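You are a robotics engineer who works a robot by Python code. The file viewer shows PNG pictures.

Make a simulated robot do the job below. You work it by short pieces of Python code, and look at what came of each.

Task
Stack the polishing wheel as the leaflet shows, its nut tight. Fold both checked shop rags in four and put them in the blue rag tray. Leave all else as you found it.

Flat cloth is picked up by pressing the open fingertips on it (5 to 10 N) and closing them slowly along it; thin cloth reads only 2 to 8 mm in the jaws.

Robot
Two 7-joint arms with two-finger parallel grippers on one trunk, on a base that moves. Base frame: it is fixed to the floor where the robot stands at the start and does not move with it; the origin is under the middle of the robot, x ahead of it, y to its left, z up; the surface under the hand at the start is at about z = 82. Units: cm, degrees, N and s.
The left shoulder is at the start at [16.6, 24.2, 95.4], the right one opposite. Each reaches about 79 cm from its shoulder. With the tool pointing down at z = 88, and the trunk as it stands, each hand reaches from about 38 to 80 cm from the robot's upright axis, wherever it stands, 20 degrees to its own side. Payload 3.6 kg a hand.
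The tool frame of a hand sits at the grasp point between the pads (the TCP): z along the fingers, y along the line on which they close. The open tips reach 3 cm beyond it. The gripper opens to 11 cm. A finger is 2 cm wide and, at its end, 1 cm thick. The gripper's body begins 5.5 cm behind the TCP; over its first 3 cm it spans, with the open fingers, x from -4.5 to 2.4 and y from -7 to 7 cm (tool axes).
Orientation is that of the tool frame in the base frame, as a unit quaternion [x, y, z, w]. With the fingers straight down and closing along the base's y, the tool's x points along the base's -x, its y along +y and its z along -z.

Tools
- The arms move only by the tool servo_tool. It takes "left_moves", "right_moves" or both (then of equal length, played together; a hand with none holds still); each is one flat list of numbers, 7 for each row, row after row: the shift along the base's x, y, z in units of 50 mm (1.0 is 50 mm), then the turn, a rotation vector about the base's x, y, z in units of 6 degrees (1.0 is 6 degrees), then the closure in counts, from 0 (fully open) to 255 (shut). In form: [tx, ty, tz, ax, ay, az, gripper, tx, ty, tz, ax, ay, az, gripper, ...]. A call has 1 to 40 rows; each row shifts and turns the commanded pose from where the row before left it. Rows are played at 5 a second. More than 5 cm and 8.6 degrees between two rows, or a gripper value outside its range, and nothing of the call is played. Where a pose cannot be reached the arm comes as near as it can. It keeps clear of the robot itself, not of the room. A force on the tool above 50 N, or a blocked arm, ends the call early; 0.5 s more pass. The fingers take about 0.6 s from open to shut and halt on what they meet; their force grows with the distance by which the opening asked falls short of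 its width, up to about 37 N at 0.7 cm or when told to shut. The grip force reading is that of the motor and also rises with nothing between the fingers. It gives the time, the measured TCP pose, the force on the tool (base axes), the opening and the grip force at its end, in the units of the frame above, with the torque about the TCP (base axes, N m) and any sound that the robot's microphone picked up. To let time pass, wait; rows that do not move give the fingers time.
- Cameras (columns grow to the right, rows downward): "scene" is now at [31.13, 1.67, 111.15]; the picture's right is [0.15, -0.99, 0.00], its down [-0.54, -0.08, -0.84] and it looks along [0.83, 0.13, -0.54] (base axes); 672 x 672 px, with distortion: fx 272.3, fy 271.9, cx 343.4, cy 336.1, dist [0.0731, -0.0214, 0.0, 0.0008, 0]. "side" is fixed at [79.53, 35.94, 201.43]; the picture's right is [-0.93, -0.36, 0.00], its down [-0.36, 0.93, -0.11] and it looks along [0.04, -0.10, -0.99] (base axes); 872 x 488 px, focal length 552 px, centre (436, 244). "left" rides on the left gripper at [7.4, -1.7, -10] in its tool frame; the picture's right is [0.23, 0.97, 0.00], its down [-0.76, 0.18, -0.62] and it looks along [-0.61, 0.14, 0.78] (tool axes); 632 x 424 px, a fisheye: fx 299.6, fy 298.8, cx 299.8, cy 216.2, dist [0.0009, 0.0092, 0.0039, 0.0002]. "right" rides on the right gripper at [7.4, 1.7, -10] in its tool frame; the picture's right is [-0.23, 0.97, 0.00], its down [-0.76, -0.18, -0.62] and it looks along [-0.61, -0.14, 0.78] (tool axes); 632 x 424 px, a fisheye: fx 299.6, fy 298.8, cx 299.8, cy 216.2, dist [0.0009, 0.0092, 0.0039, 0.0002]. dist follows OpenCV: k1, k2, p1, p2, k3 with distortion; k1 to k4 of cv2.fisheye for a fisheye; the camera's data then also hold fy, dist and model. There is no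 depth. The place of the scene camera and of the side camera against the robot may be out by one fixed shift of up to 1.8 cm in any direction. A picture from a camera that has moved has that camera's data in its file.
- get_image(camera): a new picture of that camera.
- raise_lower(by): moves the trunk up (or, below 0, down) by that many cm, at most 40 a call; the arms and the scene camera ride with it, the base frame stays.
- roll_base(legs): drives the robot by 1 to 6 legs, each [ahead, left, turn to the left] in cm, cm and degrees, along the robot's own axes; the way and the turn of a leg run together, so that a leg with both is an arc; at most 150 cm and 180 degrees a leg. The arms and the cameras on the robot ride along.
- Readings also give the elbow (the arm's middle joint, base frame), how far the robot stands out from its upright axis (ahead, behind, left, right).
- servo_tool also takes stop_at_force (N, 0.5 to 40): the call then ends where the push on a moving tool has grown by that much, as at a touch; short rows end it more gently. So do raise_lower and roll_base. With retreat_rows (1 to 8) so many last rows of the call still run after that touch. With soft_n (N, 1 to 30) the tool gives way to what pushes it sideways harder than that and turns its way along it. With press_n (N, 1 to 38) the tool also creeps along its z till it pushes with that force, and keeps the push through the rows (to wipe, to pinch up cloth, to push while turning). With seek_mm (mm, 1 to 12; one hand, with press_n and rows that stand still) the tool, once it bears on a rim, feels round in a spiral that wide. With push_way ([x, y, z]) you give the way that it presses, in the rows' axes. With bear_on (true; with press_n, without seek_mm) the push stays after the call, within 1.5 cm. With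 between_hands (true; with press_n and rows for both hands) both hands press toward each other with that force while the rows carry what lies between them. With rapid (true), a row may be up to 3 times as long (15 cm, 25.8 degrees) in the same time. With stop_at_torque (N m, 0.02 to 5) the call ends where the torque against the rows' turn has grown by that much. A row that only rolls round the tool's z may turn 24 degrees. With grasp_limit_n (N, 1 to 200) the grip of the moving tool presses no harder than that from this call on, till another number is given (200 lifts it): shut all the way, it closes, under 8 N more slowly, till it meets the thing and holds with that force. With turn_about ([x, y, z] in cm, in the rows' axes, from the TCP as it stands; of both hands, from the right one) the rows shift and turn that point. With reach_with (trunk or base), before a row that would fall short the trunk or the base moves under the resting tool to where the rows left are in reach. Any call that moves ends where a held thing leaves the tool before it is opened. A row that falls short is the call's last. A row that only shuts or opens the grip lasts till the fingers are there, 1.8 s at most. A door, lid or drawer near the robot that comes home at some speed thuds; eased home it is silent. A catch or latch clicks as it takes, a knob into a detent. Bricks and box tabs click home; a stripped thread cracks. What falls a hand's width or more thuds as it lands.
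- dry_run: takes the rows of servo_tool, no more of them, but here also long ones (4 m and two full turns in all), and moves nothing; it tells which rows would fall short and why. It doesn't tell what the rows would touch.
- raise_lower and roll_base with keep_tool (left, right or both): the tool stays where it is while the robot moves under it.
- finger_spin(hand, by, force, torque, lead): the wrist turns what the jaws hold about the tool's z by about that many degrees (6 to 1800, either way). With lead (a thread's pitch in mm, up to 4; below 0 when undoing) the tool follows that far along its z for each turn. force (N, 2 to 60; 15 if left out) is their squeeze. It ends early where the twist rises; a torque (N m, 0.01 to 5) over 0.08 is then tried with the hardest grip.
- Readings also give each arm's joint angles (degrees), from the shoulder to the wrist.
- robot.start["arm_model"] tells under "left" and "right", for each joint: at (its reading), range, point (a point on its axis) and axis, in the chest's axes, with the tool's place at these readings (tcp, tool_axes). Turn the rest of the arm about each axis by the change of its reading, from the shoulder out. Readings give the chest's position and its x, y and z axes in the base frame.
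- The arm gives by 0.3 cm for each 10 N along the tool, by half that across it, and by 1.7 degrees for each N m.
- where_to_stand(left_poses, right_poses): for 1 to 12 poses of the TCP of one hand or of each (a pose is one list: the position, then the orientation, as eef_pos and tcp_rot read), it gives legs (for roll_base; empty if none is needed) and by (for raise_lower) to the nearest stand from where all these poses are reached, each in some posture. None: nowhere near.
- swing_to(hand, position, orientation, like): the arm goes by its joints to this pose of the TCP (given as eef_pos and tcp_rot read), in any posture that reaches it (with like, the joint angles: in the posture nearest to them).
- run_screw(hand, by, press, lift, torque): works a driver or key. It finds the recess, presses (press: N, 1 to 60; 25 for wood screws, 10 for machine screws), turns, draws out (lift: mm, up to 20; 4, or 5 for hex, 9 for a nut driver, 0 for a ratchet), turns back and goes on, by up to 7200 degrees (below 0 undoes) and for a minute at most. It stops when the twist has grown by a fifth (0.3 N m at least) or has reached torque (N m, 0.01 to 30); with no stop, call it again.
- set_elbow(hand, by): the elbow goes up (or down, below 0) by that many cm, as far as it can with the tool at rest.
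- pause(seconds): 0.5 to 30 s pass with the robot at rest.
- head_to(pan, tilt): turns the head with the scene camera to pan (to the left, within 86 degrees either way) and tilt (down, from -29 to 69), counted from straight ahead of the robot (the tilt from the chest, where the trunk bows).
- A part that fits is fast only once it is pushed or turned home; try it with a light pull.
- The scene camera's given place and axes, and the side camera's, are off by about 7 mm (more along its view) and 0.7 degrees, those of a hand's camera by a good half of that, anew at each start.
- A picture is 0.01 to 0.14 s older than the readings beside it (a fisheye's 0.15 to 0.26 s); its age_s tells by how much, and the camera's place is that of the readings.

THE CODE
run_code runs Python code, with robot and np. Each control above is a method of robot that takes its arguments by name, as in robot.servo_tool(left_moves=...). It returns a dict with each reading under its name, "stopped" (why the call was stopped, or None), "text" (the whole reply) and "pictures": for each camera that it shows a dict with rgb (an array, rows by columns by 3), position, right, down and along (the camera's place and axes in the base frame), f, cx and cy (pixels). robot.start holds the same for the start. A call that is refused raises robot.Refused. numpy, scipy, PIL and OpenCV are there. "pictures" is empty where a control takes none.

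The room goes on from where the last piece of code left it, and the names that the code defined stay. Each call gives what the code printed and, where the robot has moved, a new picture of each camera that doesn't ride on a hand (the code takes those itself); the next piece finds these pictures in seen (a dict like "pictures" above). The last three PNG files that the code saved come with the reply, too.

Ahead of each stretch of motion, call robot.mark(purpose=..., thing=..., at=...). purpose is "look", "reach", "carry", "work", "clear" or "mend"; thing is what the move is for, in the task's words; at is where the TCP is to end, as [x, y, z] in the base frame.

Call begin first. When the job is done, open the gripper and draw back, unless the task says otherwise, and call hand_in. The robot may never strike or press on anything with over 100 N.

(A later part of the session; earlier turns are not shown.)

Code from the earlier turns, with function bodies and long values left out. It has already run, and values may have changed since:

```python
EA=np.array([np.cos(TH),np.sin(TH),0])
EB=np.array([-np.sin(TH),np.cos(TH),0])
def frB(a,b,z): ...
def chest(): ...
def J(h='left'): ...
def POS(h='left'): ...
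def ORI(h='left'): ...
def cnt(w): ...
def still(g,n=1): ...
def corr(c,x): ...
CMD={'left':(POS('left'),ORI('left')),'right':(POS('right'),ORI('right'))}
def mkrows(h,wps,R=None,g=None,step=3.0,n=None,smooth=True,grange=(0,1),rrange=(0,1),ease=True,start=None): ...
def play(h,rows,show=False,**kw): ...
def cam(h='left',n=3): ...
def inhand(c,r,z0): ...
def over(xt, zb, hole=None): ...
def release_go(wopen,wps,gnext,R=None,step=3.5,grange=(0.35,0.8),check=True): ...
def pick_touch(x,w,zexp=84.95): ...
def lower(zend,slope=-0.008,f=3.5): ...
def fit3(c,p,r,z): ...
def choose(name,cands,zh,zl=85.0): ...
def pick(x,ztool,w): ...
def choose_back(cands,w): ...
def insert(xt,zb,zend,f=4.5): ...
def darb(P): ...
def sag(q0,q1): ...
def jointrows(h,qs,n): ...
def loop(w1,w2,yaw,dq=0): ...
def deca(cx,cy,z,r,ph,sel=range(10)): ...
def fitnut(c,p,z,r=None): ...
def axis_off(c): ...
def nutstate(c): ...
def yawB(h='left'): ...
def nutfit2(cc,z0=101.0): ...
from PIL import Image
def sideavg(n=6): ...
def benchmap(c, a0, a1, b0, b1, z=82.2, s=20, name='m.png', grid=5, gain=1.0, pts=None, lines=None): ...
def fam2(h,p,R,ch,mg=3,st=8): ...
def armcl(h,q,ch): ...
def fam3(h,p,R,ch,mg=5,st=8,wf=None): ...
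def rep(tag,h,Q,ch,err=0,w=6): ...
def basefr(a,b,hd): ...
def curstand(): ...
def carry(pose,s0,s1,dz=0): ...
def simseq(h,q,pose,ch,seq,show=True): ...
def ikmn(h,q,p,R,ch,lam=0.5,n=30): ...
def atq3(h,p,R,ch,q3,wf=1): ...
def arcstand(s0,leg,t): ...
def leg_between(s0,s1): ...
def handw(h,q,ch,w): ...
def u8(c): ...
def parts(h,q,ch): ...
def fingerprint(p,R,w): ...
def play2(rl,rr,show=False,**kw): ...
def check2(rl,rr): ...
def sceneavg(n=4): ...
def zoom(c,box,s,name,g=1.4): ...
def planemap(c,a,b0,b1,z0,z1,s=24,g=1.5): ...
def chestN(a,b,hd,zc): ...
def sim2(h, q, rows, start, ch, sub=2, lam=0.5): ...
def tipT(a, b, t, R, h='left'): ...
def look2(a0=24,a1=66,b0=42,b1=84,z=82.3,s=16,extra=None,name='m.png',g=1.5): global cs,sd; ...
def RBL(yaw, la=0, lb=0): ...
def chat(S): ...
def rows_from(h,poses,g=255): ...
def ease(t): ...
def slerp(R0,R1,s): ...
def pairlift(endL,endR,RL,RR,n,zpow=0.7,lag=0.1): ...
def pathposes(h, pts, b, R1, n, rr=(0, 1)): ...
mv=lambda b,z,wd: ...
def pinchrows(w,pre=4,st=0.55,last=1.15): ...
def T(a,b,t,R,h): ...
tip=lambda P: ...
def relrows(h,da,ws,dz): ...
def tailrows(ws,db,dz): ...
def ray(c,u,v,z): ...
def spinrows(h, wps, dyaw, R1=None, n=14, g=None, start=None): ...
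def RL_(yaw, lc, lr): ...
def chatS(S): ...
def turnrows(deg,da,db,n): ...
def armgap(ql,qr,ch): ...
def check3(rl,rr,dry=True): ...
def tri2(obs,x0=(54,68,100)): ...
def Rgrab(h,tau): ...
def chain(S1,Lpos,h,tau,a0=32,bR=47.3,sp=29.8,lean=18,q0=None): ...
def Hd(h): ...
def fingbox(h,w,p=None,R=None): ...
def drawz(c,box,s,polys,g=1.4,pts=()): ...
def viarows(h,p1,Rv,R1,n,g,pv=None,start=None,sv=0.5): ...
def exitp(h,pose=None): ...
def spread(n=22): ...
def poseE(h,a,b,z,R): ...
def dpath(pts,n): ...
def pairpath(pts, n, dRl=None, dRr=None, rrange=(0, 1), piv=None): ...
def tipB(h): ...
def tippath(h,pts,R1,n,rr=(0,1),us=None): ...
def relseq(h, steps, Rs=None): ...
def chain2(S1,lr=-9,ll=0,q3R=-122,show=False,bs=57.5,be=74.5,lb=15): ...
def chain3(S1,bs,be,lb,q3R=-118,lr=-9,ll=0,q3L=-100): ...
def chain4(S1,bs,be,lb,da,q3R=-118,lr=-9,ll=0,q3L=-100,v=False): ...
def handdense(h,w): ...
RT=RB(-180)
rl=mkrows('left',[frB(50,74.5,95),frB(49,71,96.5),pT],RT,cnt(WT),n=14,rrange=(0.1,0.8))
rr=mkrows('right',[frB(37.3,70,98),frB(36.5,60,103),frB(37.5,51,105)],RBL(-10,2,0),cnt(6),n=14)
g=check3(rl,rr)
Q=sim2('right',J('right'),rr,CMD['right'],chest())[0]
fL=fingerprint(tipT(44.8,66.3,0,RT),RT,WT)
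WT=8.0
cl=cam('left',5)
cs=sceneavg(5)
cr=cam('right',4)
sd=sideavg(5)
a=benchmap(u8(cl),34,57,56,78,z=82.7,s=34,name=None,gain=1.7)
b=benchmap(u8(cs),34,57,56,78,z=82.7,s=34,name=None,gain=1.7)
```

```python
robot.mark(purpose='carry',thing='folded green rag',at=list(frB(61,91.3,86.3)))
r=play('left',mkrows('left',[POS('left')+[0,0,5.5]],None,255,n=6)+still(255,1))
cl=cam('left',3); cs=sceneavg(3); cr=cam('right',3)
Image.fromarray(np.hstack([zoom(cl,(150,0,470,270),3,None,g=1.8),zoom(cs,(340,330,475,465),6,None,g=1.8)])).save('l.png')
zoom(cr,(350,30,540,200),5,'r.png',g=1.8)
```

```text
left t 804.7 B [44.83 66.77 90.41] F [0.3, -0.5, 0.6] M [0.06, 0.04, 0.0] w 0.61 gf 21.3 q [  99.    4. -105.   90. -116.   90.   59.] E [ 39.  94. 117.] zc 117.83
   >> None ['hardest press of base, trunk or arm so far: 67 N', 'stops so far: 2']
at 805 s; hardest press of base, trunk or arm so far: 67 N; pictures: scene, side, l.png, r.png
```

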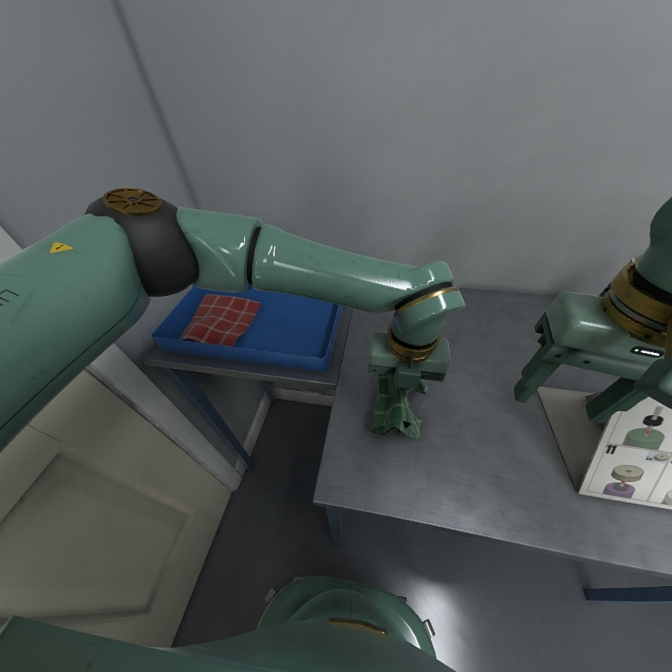

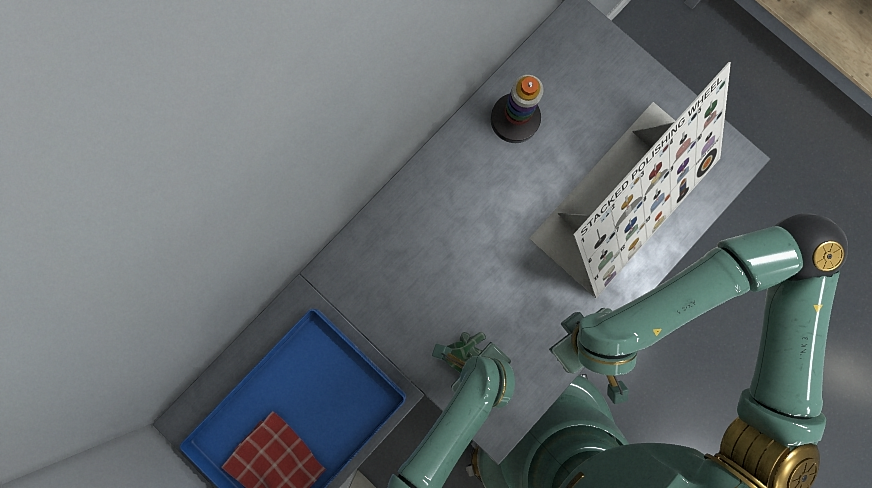

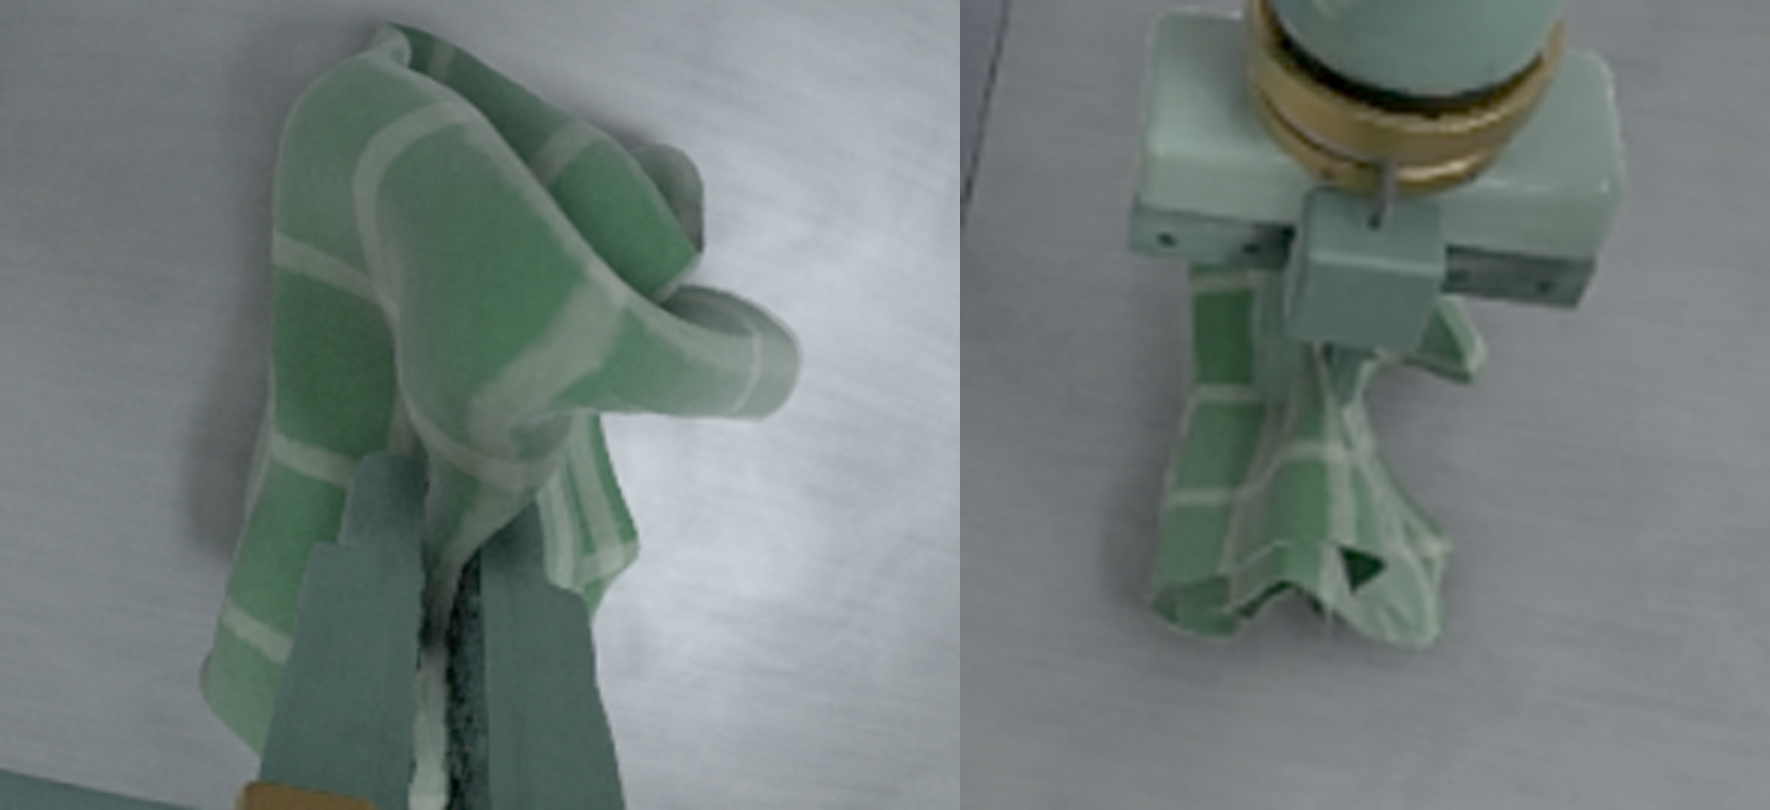

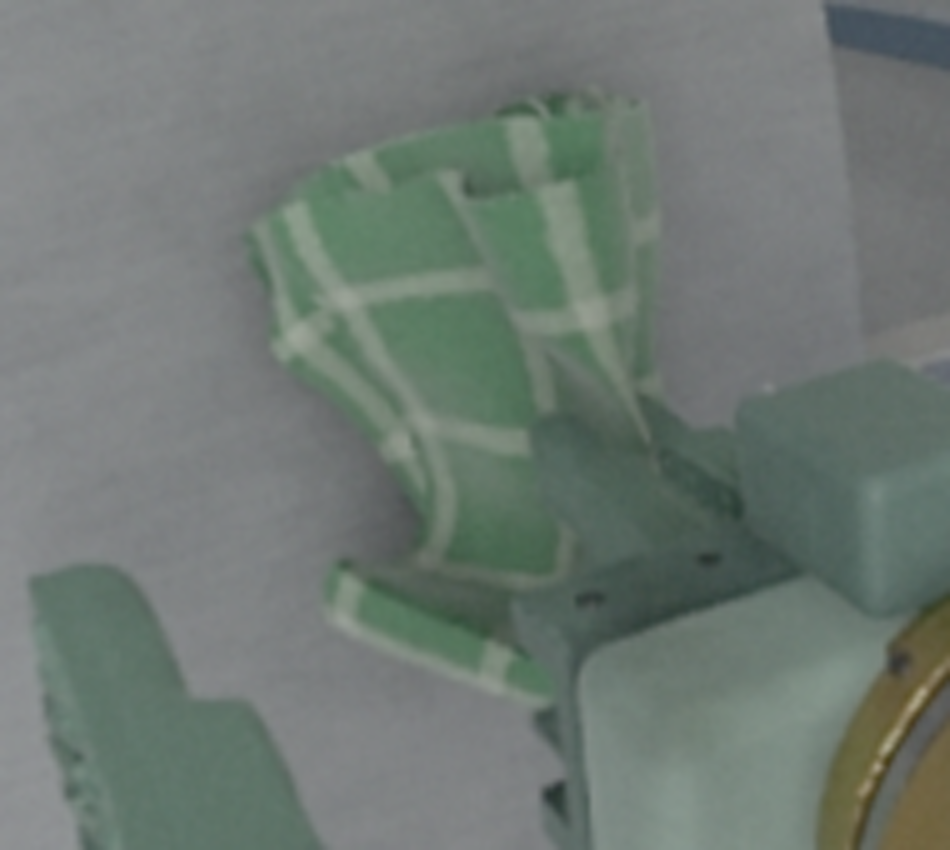

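```python
cl_a=cl
r=play('left',mkrows('left',[CMD['left'][0]+[0,0,3.0]+0.5*np.array(EA)+0.5*np.array(EB)],None,255,n=3)+still(255,2))
cl=cam('left',3); cs=sceneavg(3); cr=cam('right',3)
Image.fromarray(np.hstack([zoom(cl_a,(190,0,450,270),3,None,g=1.8),zoom(cl,(190,0,450,270),3,None,g=1.8)])).save('l.png')
Image.fromarray(np.hstack([zoom(cr,(370,40,540,202),5,None,g=1.8),zoom(cs,(340,320,475,455),6,None,g=1.8)])).save('r.png')
```

```text
left t 806.2 B [45.39 67.3  93.47] F [0.2, -0.6, 0.5] M [0.07, 0.03, 0.0] w 0.61 gf 21.5 q [ 102.    5. -103.   90. -114.   92.   57.] E [ 39.  95. 119.] zc 117.83
   >> None ['hardest press of base, trunk or arm so far: 67 N', 'stops so far: 2']
at 807 s; hardest press of base, trunk or arm so far: 67 N; pictures: scene, side, l.png, r.png
```

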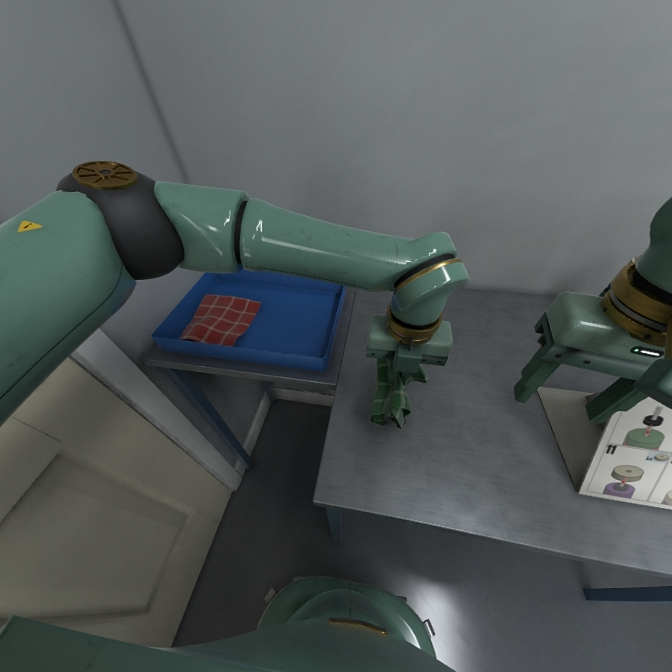

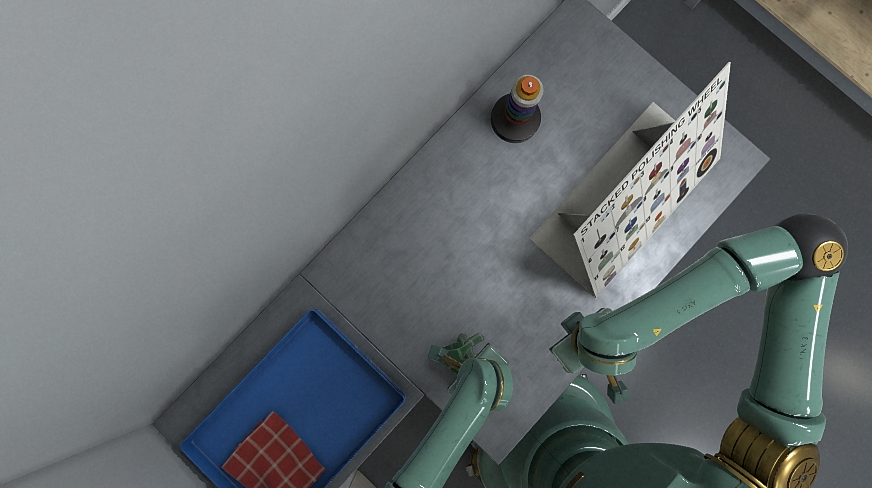

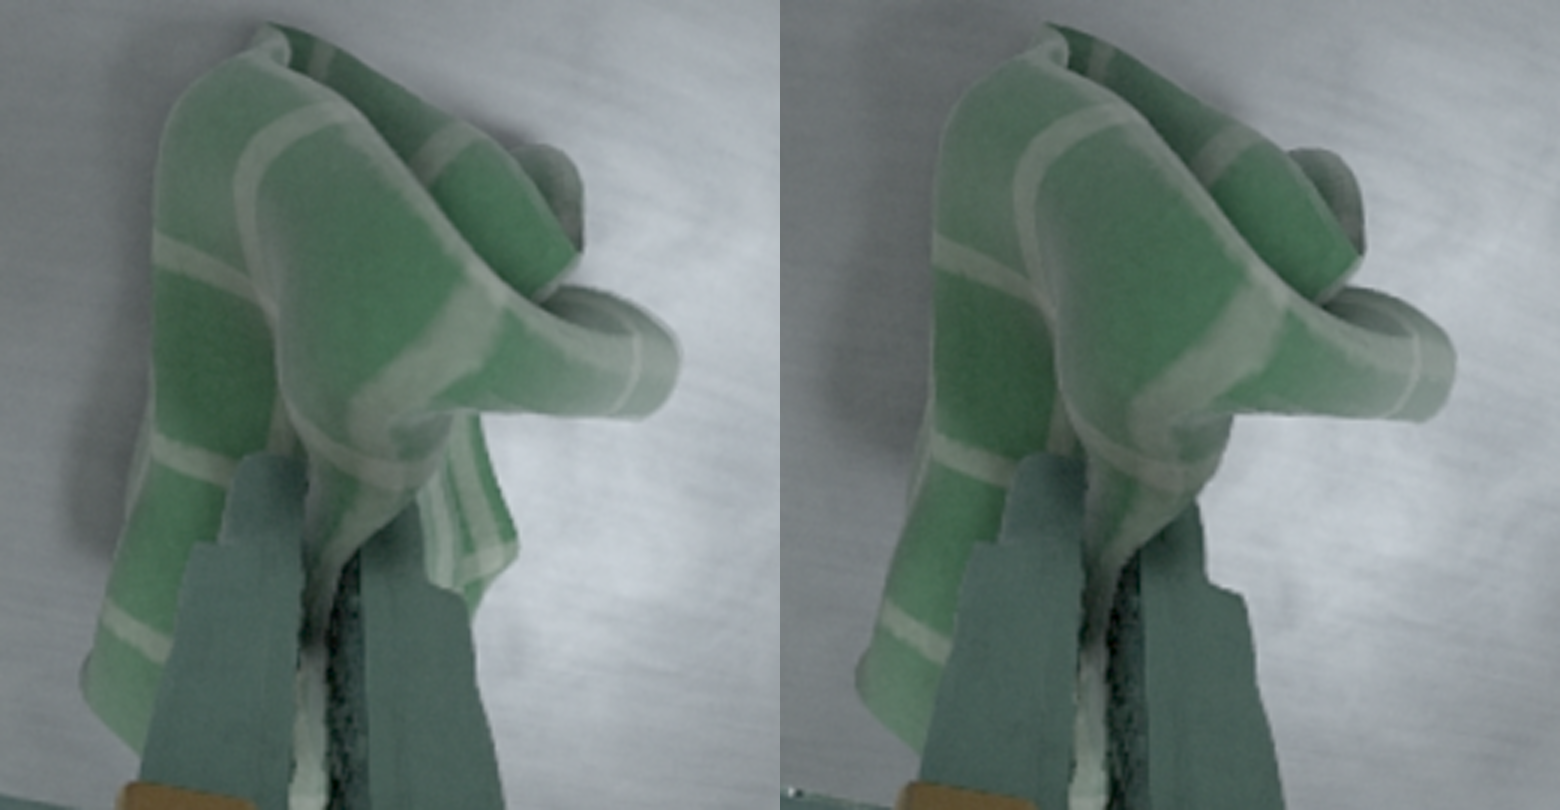

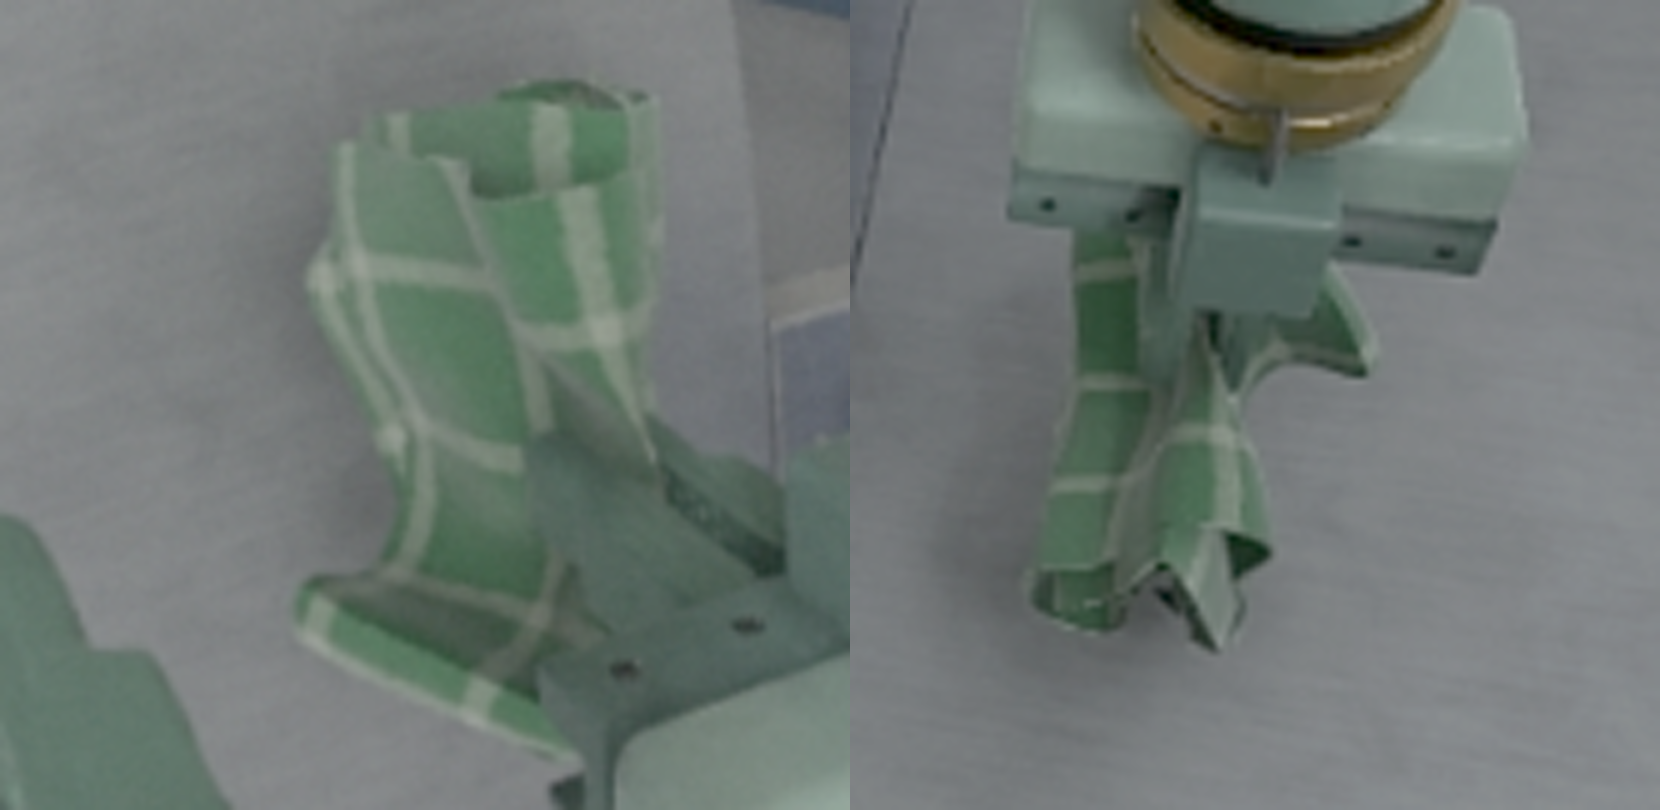

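```python
sd=sideavg(3)
benchmap(u8(sd),46,82,76,122,z=83.0,s=24,name='m.png',gain=1.5,lines=[[(54,82.7),(69,82.7),(69,100.2),(54,100.2),(54,82.7)]])
rl=mkrows('left',[frB(48,71,97.6),frB(55,81,99),frB(60.5,89,97.6),frB(61.5,90.0,94.5)],RT,255,step=2.4)
print(len(rl)); check3(rl,[])
```

```text
17
chk        l q [ 104.   24. -108.   65. -106.   92.   11.] E [ 37. 105. 119.] mg 29(j2) arm 23.8 hand 22.1 wall 13.7 arb 44.7 err 0.00
chk        r q [ 131.   50. -112.  130. -100.   96. -124.] E [ 28.  24. 128.] mg 14(j4) arm 17.3 hand 11.0 wall 42.6 arb 40.6 err 0.00
n 17 hand-hand min 6.4 end 31.4 elbow/leaflet min [29.9 29.9 25.6 22.5]
armgap min 18.6 end 45.6 | R j2 min 50 L j2 min 6
dry: every row is in reach
at 807 s; hardest press of base, trunk or arm so far: 67 N; pictures: scene, side, m.png
```

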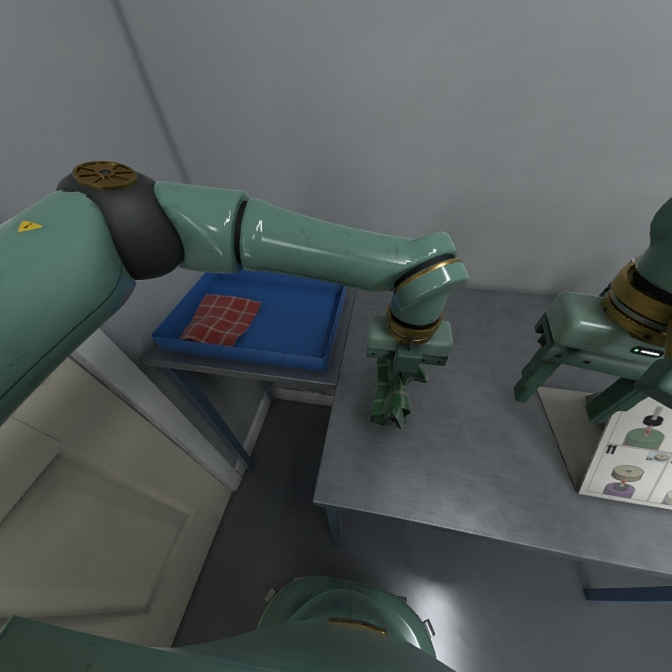

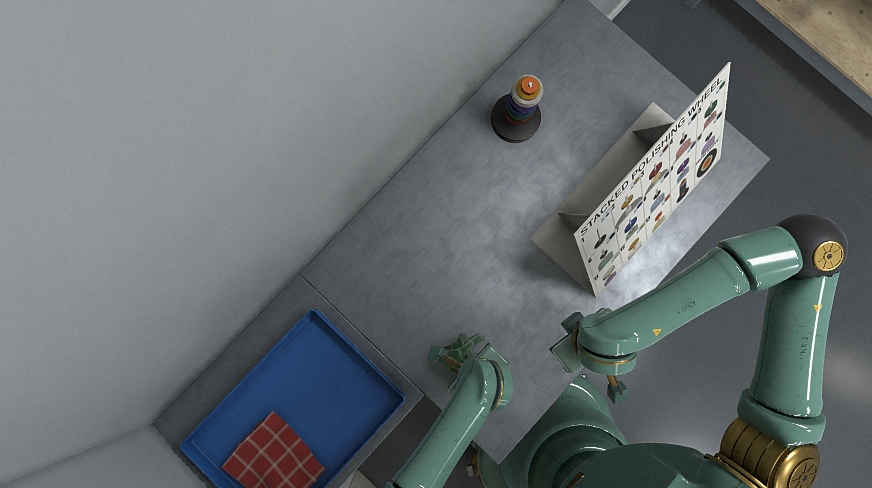

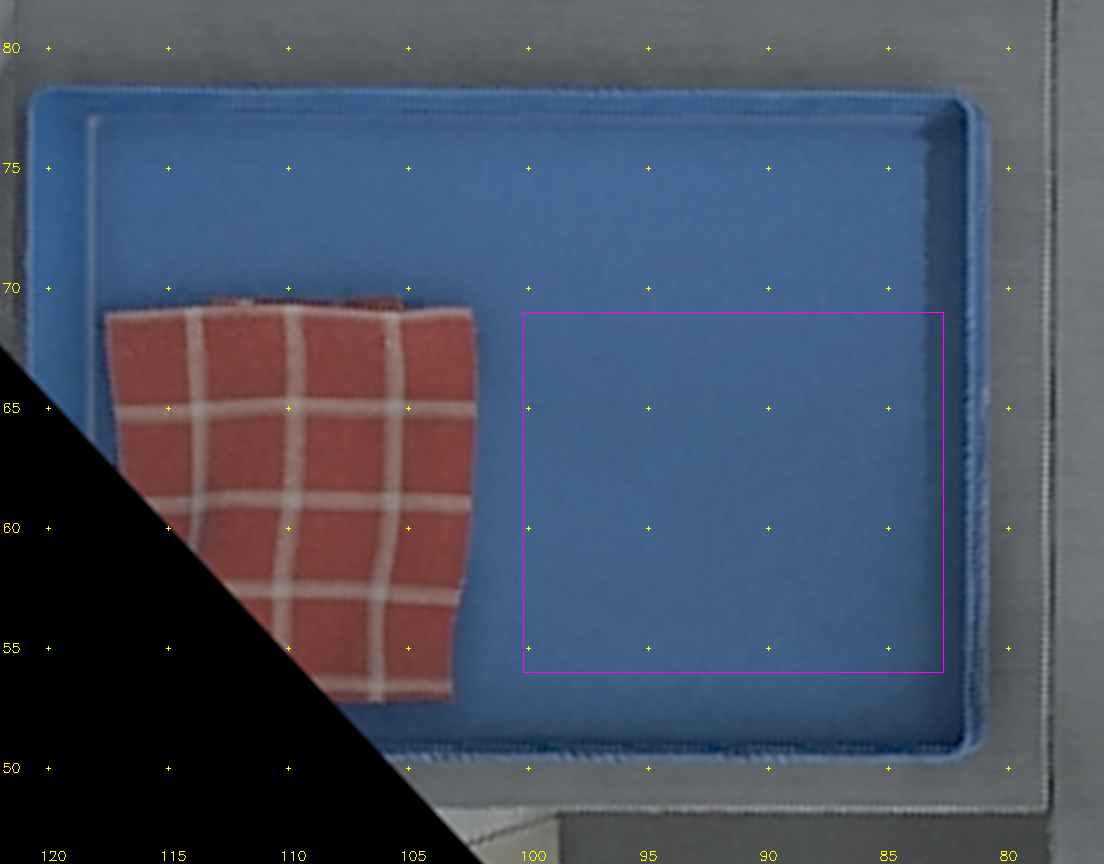

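```python
rl=mkrows('left',[frB(48,71,97.8),frB(55,81,99.2),frB(60.5,88.3,97.8),frB(61.5,89.3,93.2)],RT,255,step=2.4)
robot.mark(purpose='carry',thing='folded green rag',at=list(frB(61.5,91.6,86.2)))
r=play('left',rl+still(255,2))
cl=cam('left',3); cs=sceneavg(3); sd=sideavg(3)
Image.fromarray(np.hstack([zoom(cl,(150,0,480,280),3,None,g=1.8),zoom(cs,(235,265,355,385),7,None,g=1.8)])).save('l.png')
```

```text
left t 810.8 B [61.49 89.27 93.22] F [0.0, -0.4, 0.6] M [0.05, 0.01, 0.01] w 0.61 gf 21.4 q [ 103.   23. -108.   64. -106.   91.   12.] E [ 38. 105. 119.] zc 117.83
   >> None ['hardest press of base, trunk or arm so far: 67 N', 'stops so far: 2']
at 811 s; hardest press of base, trunk or arm so far: 67 N; pictures: scene, side, l.png
```

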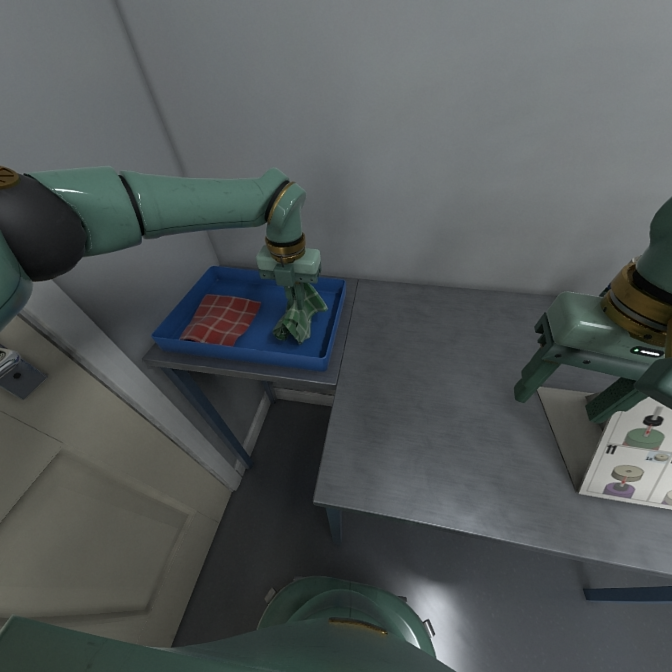

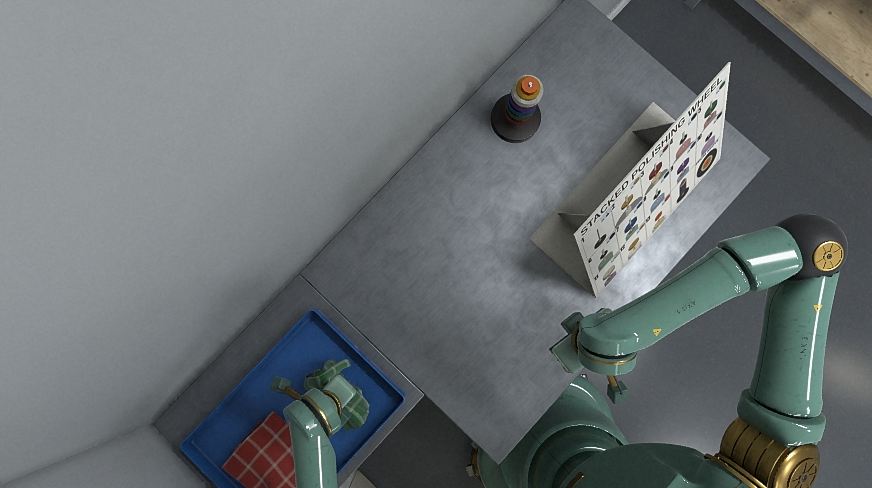

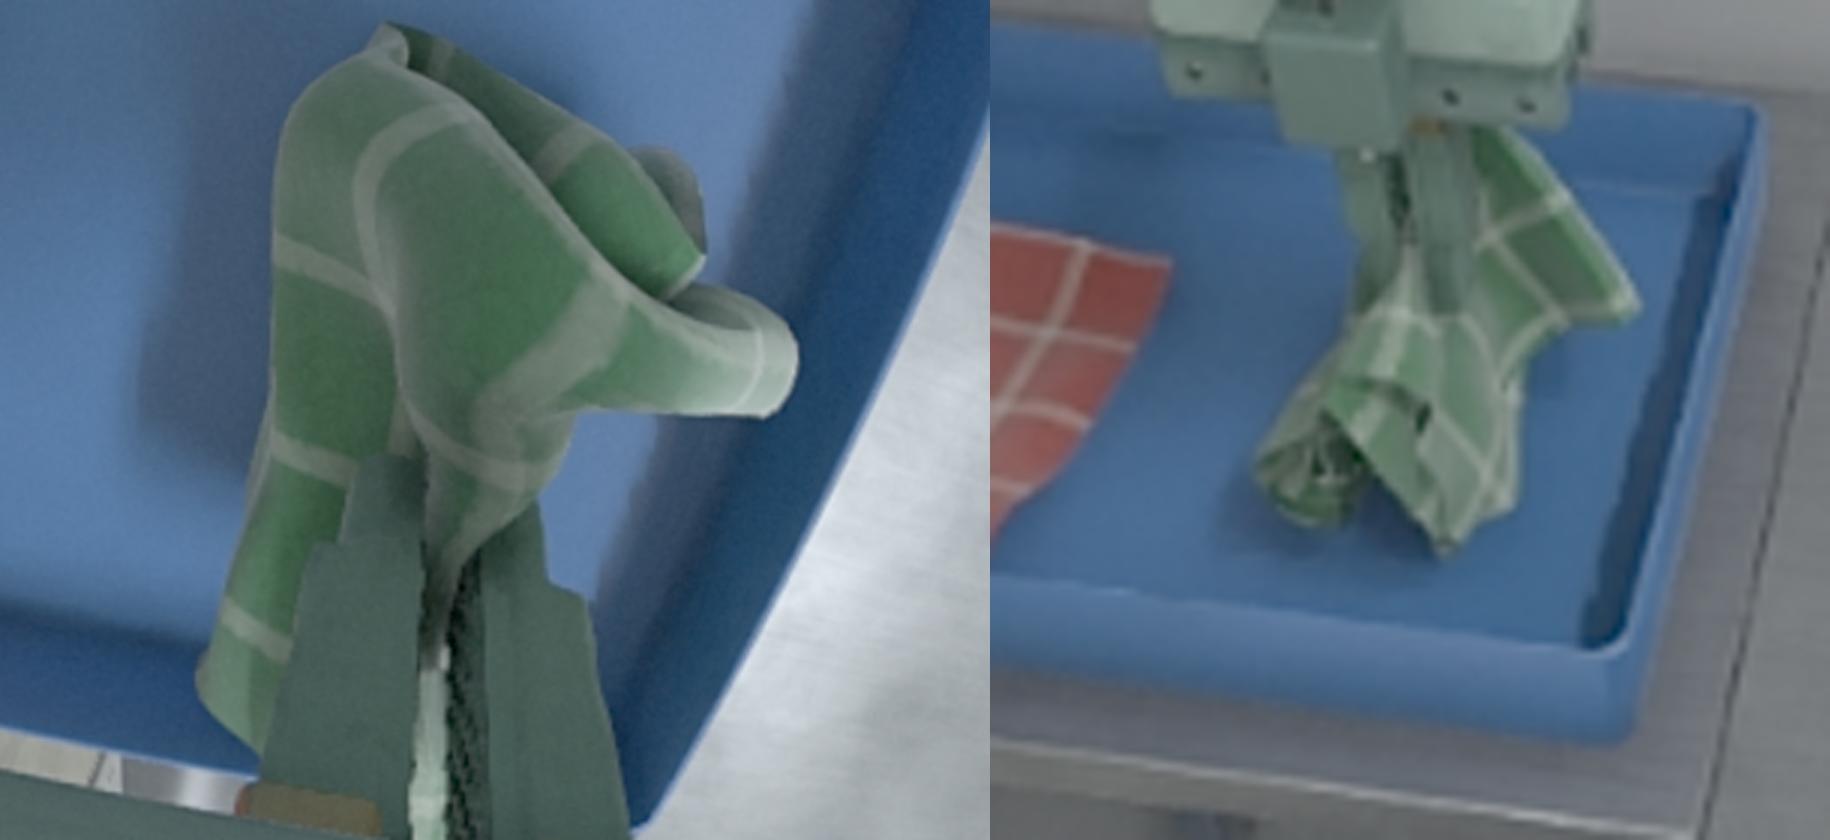

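```python
zf=82.9+3
rl=mkrows('left',[frB(61.5,89.4,zf+6.0),frB(61.5,90.7,zf+4.8),frB(61.5,92.6,zf+3.7)],RT,255,n=8)
r=play('left',rl+still(255,1))
cl=cam('left',3); cs=sceneavg(3)
Image.fromarray(np.hstack([zoom(cl,(150,0,480,280),3,None,g=1.8),zoom(cs,(225,265,345,385),7,None,g=1.8)])).save('l.png')
```

```text
left t 813.3 B [61.51 92.68 89.52] F [0.3, -0.4, 0.6] M [0.05, 0.05, -0.01] w 0.61 gf 21.0 q [  99.   26. -109.   63. -107.   87.   10.] E [ 37. 106. 116.] zc 117.83
   >> None ['hardest press of base, trunk or arm so far: 67 N', 'stops so far: 2']
at 813 s; hardest press of base, trunk or arm so far: 67 N; pictures: scene, side, l.png
```

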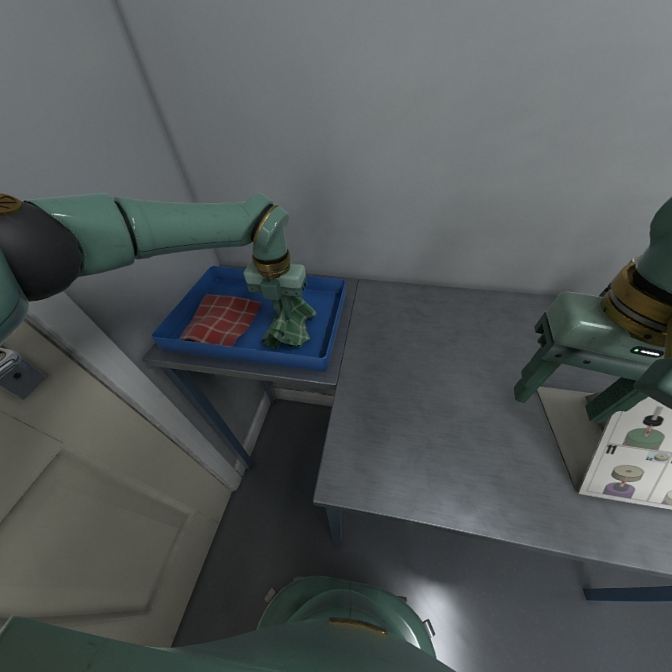

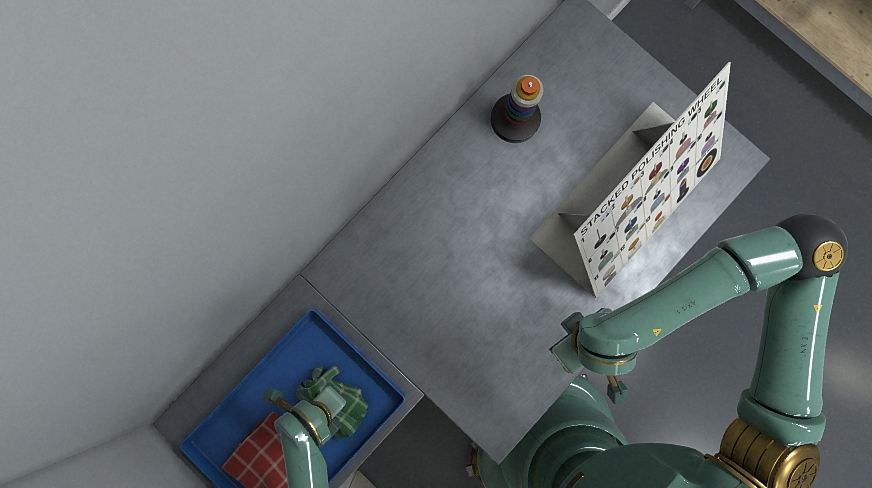

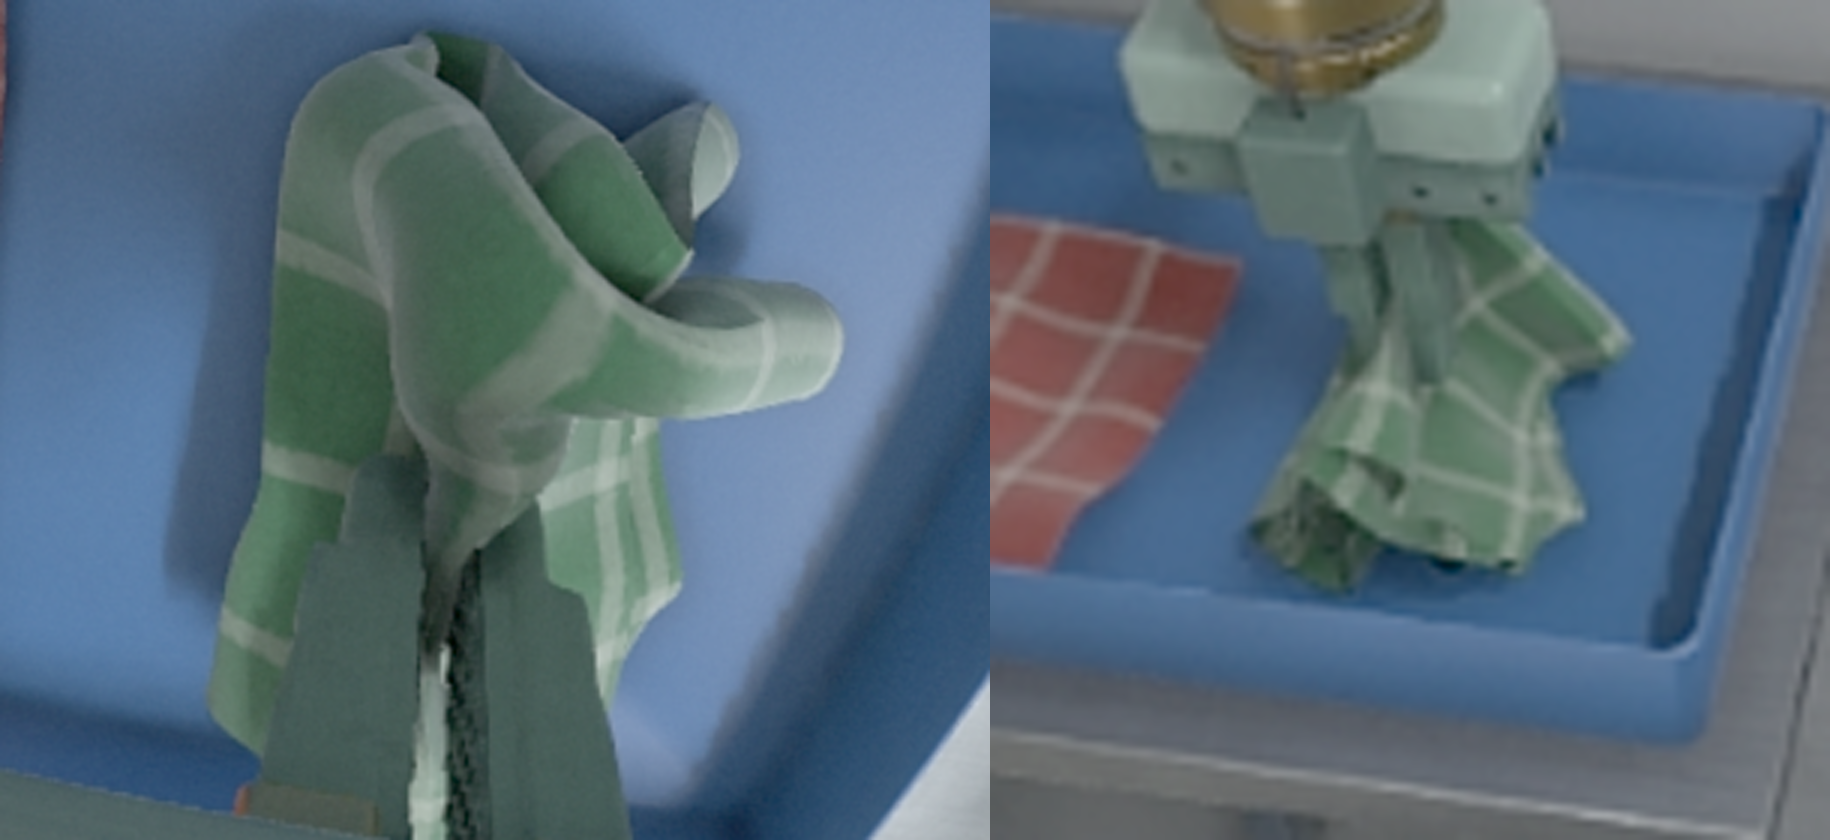

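```python
rl=mkrows('left',[frB(61.5,92.0,zf+3.1),frB(61.5,91.0,zf+2.0),frB(61.5,91.2,zf+0.9)],RT,255,n=7)
r=play('left',rl+still(255,1))
cl=cam('left',3); cs=sceneavg(3)
Image.fromarray(np.hstack([zoom(cl,(130,0,480,280),3,None,g=1.8),zoom(cs,(225,265,345,385),7,None,g=1.8)])).save('l.png')
```

```text
left t 815.1 B [61.53 91.22 86.87] F [0.1, -0.2, 2.2] M [0.08, 0.01, 0.0] w 0.61 gf 21.2 q [  96.   24. -108.   61. -107.   84.   11.] E [ 38. 105. 115.] zc 117.83
   >> None ['hardest press of base, trunk or arm so far: 67 N', 'stops so far: 2']
at 815 s; hardest press of base, trunk or arm so far: 67 N; pictures: scene, side, l.png
```

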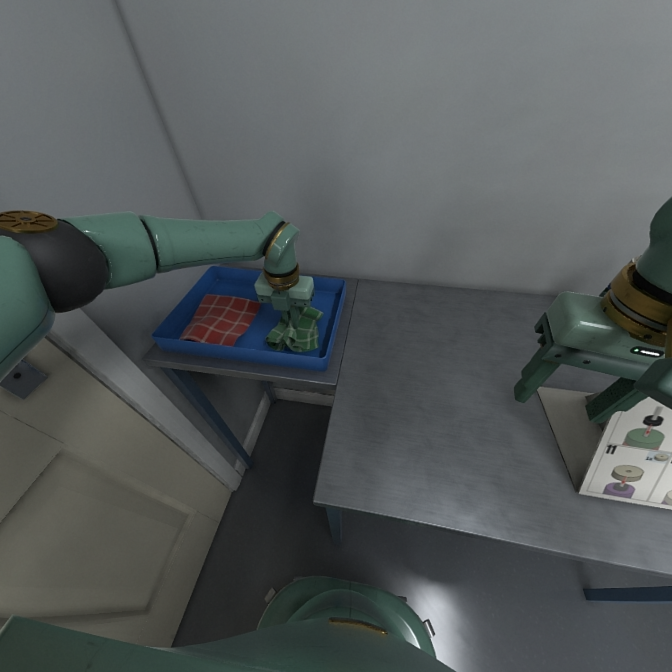

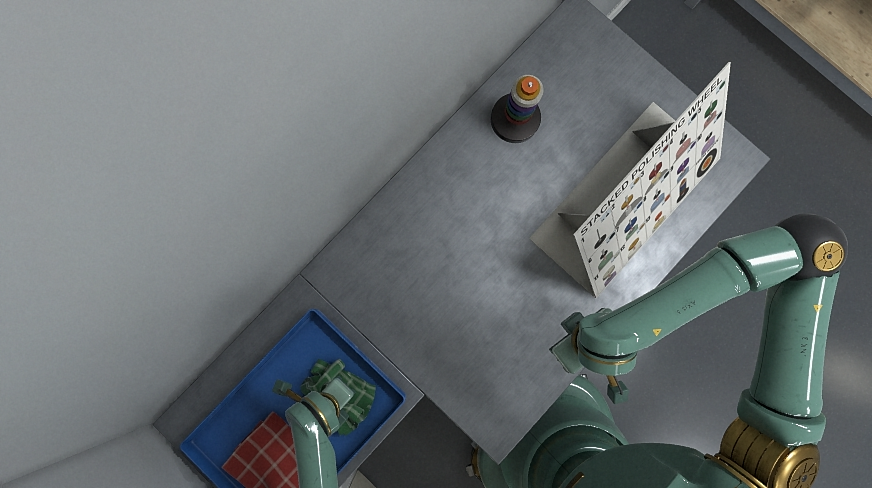

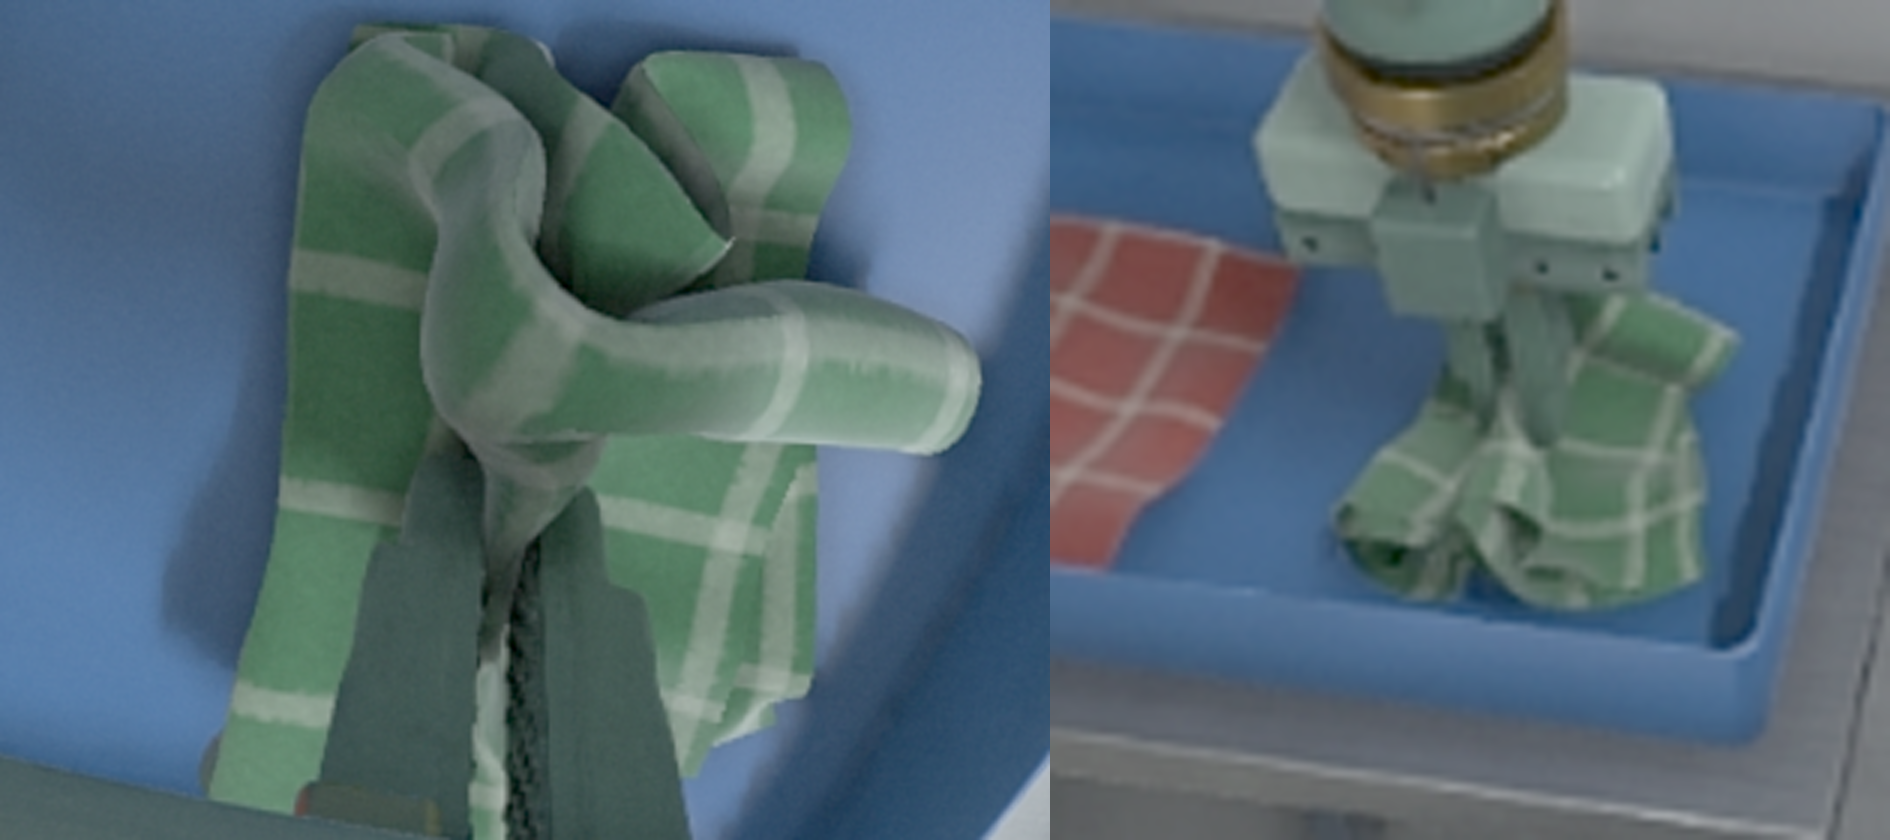

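```python
robot.mark(purpose='work',thing='green rag, spread flat in the tray',at=list(frB(61.5,91.2,86.2)))
ws=list(np.arange(1.7,9.21,0.75))
rows=still(255,4)+[still(cnt(w),1)[0] for w in ws]+still(cnt(9.2),1)
r=play('left',rows,press_n=4)
CMD['left']=(POS('left'),ORI('left'))
cl=cam('left',3); cs=sceneavg(3)
Image.fromarray(np.hstack([zoom(cl,(60,0,560,280),3,None,g=1.8)])).save('l.png'); zoom(cs,(215,265,355,385),7,'s.png',g=1.8)
```

```text
left t 823.5 B [61.52 91.26 86.21] F [-0.4, -0.5, 2.6] M [0.19, 0.0, 0.04] w 9.18 gf 0.1 q [  95.   23. -108.   60. -107.   84.   11.] E [ 38. 105. 114.] zc 117.83
   >> None ['hardest press of base, trunk or arm so far: 67 N', 'stops so far: 2']
at 824 s; hardest press of base, trunk or arm so far: 67 N; pictures: scene, side, l.png, s.png
```

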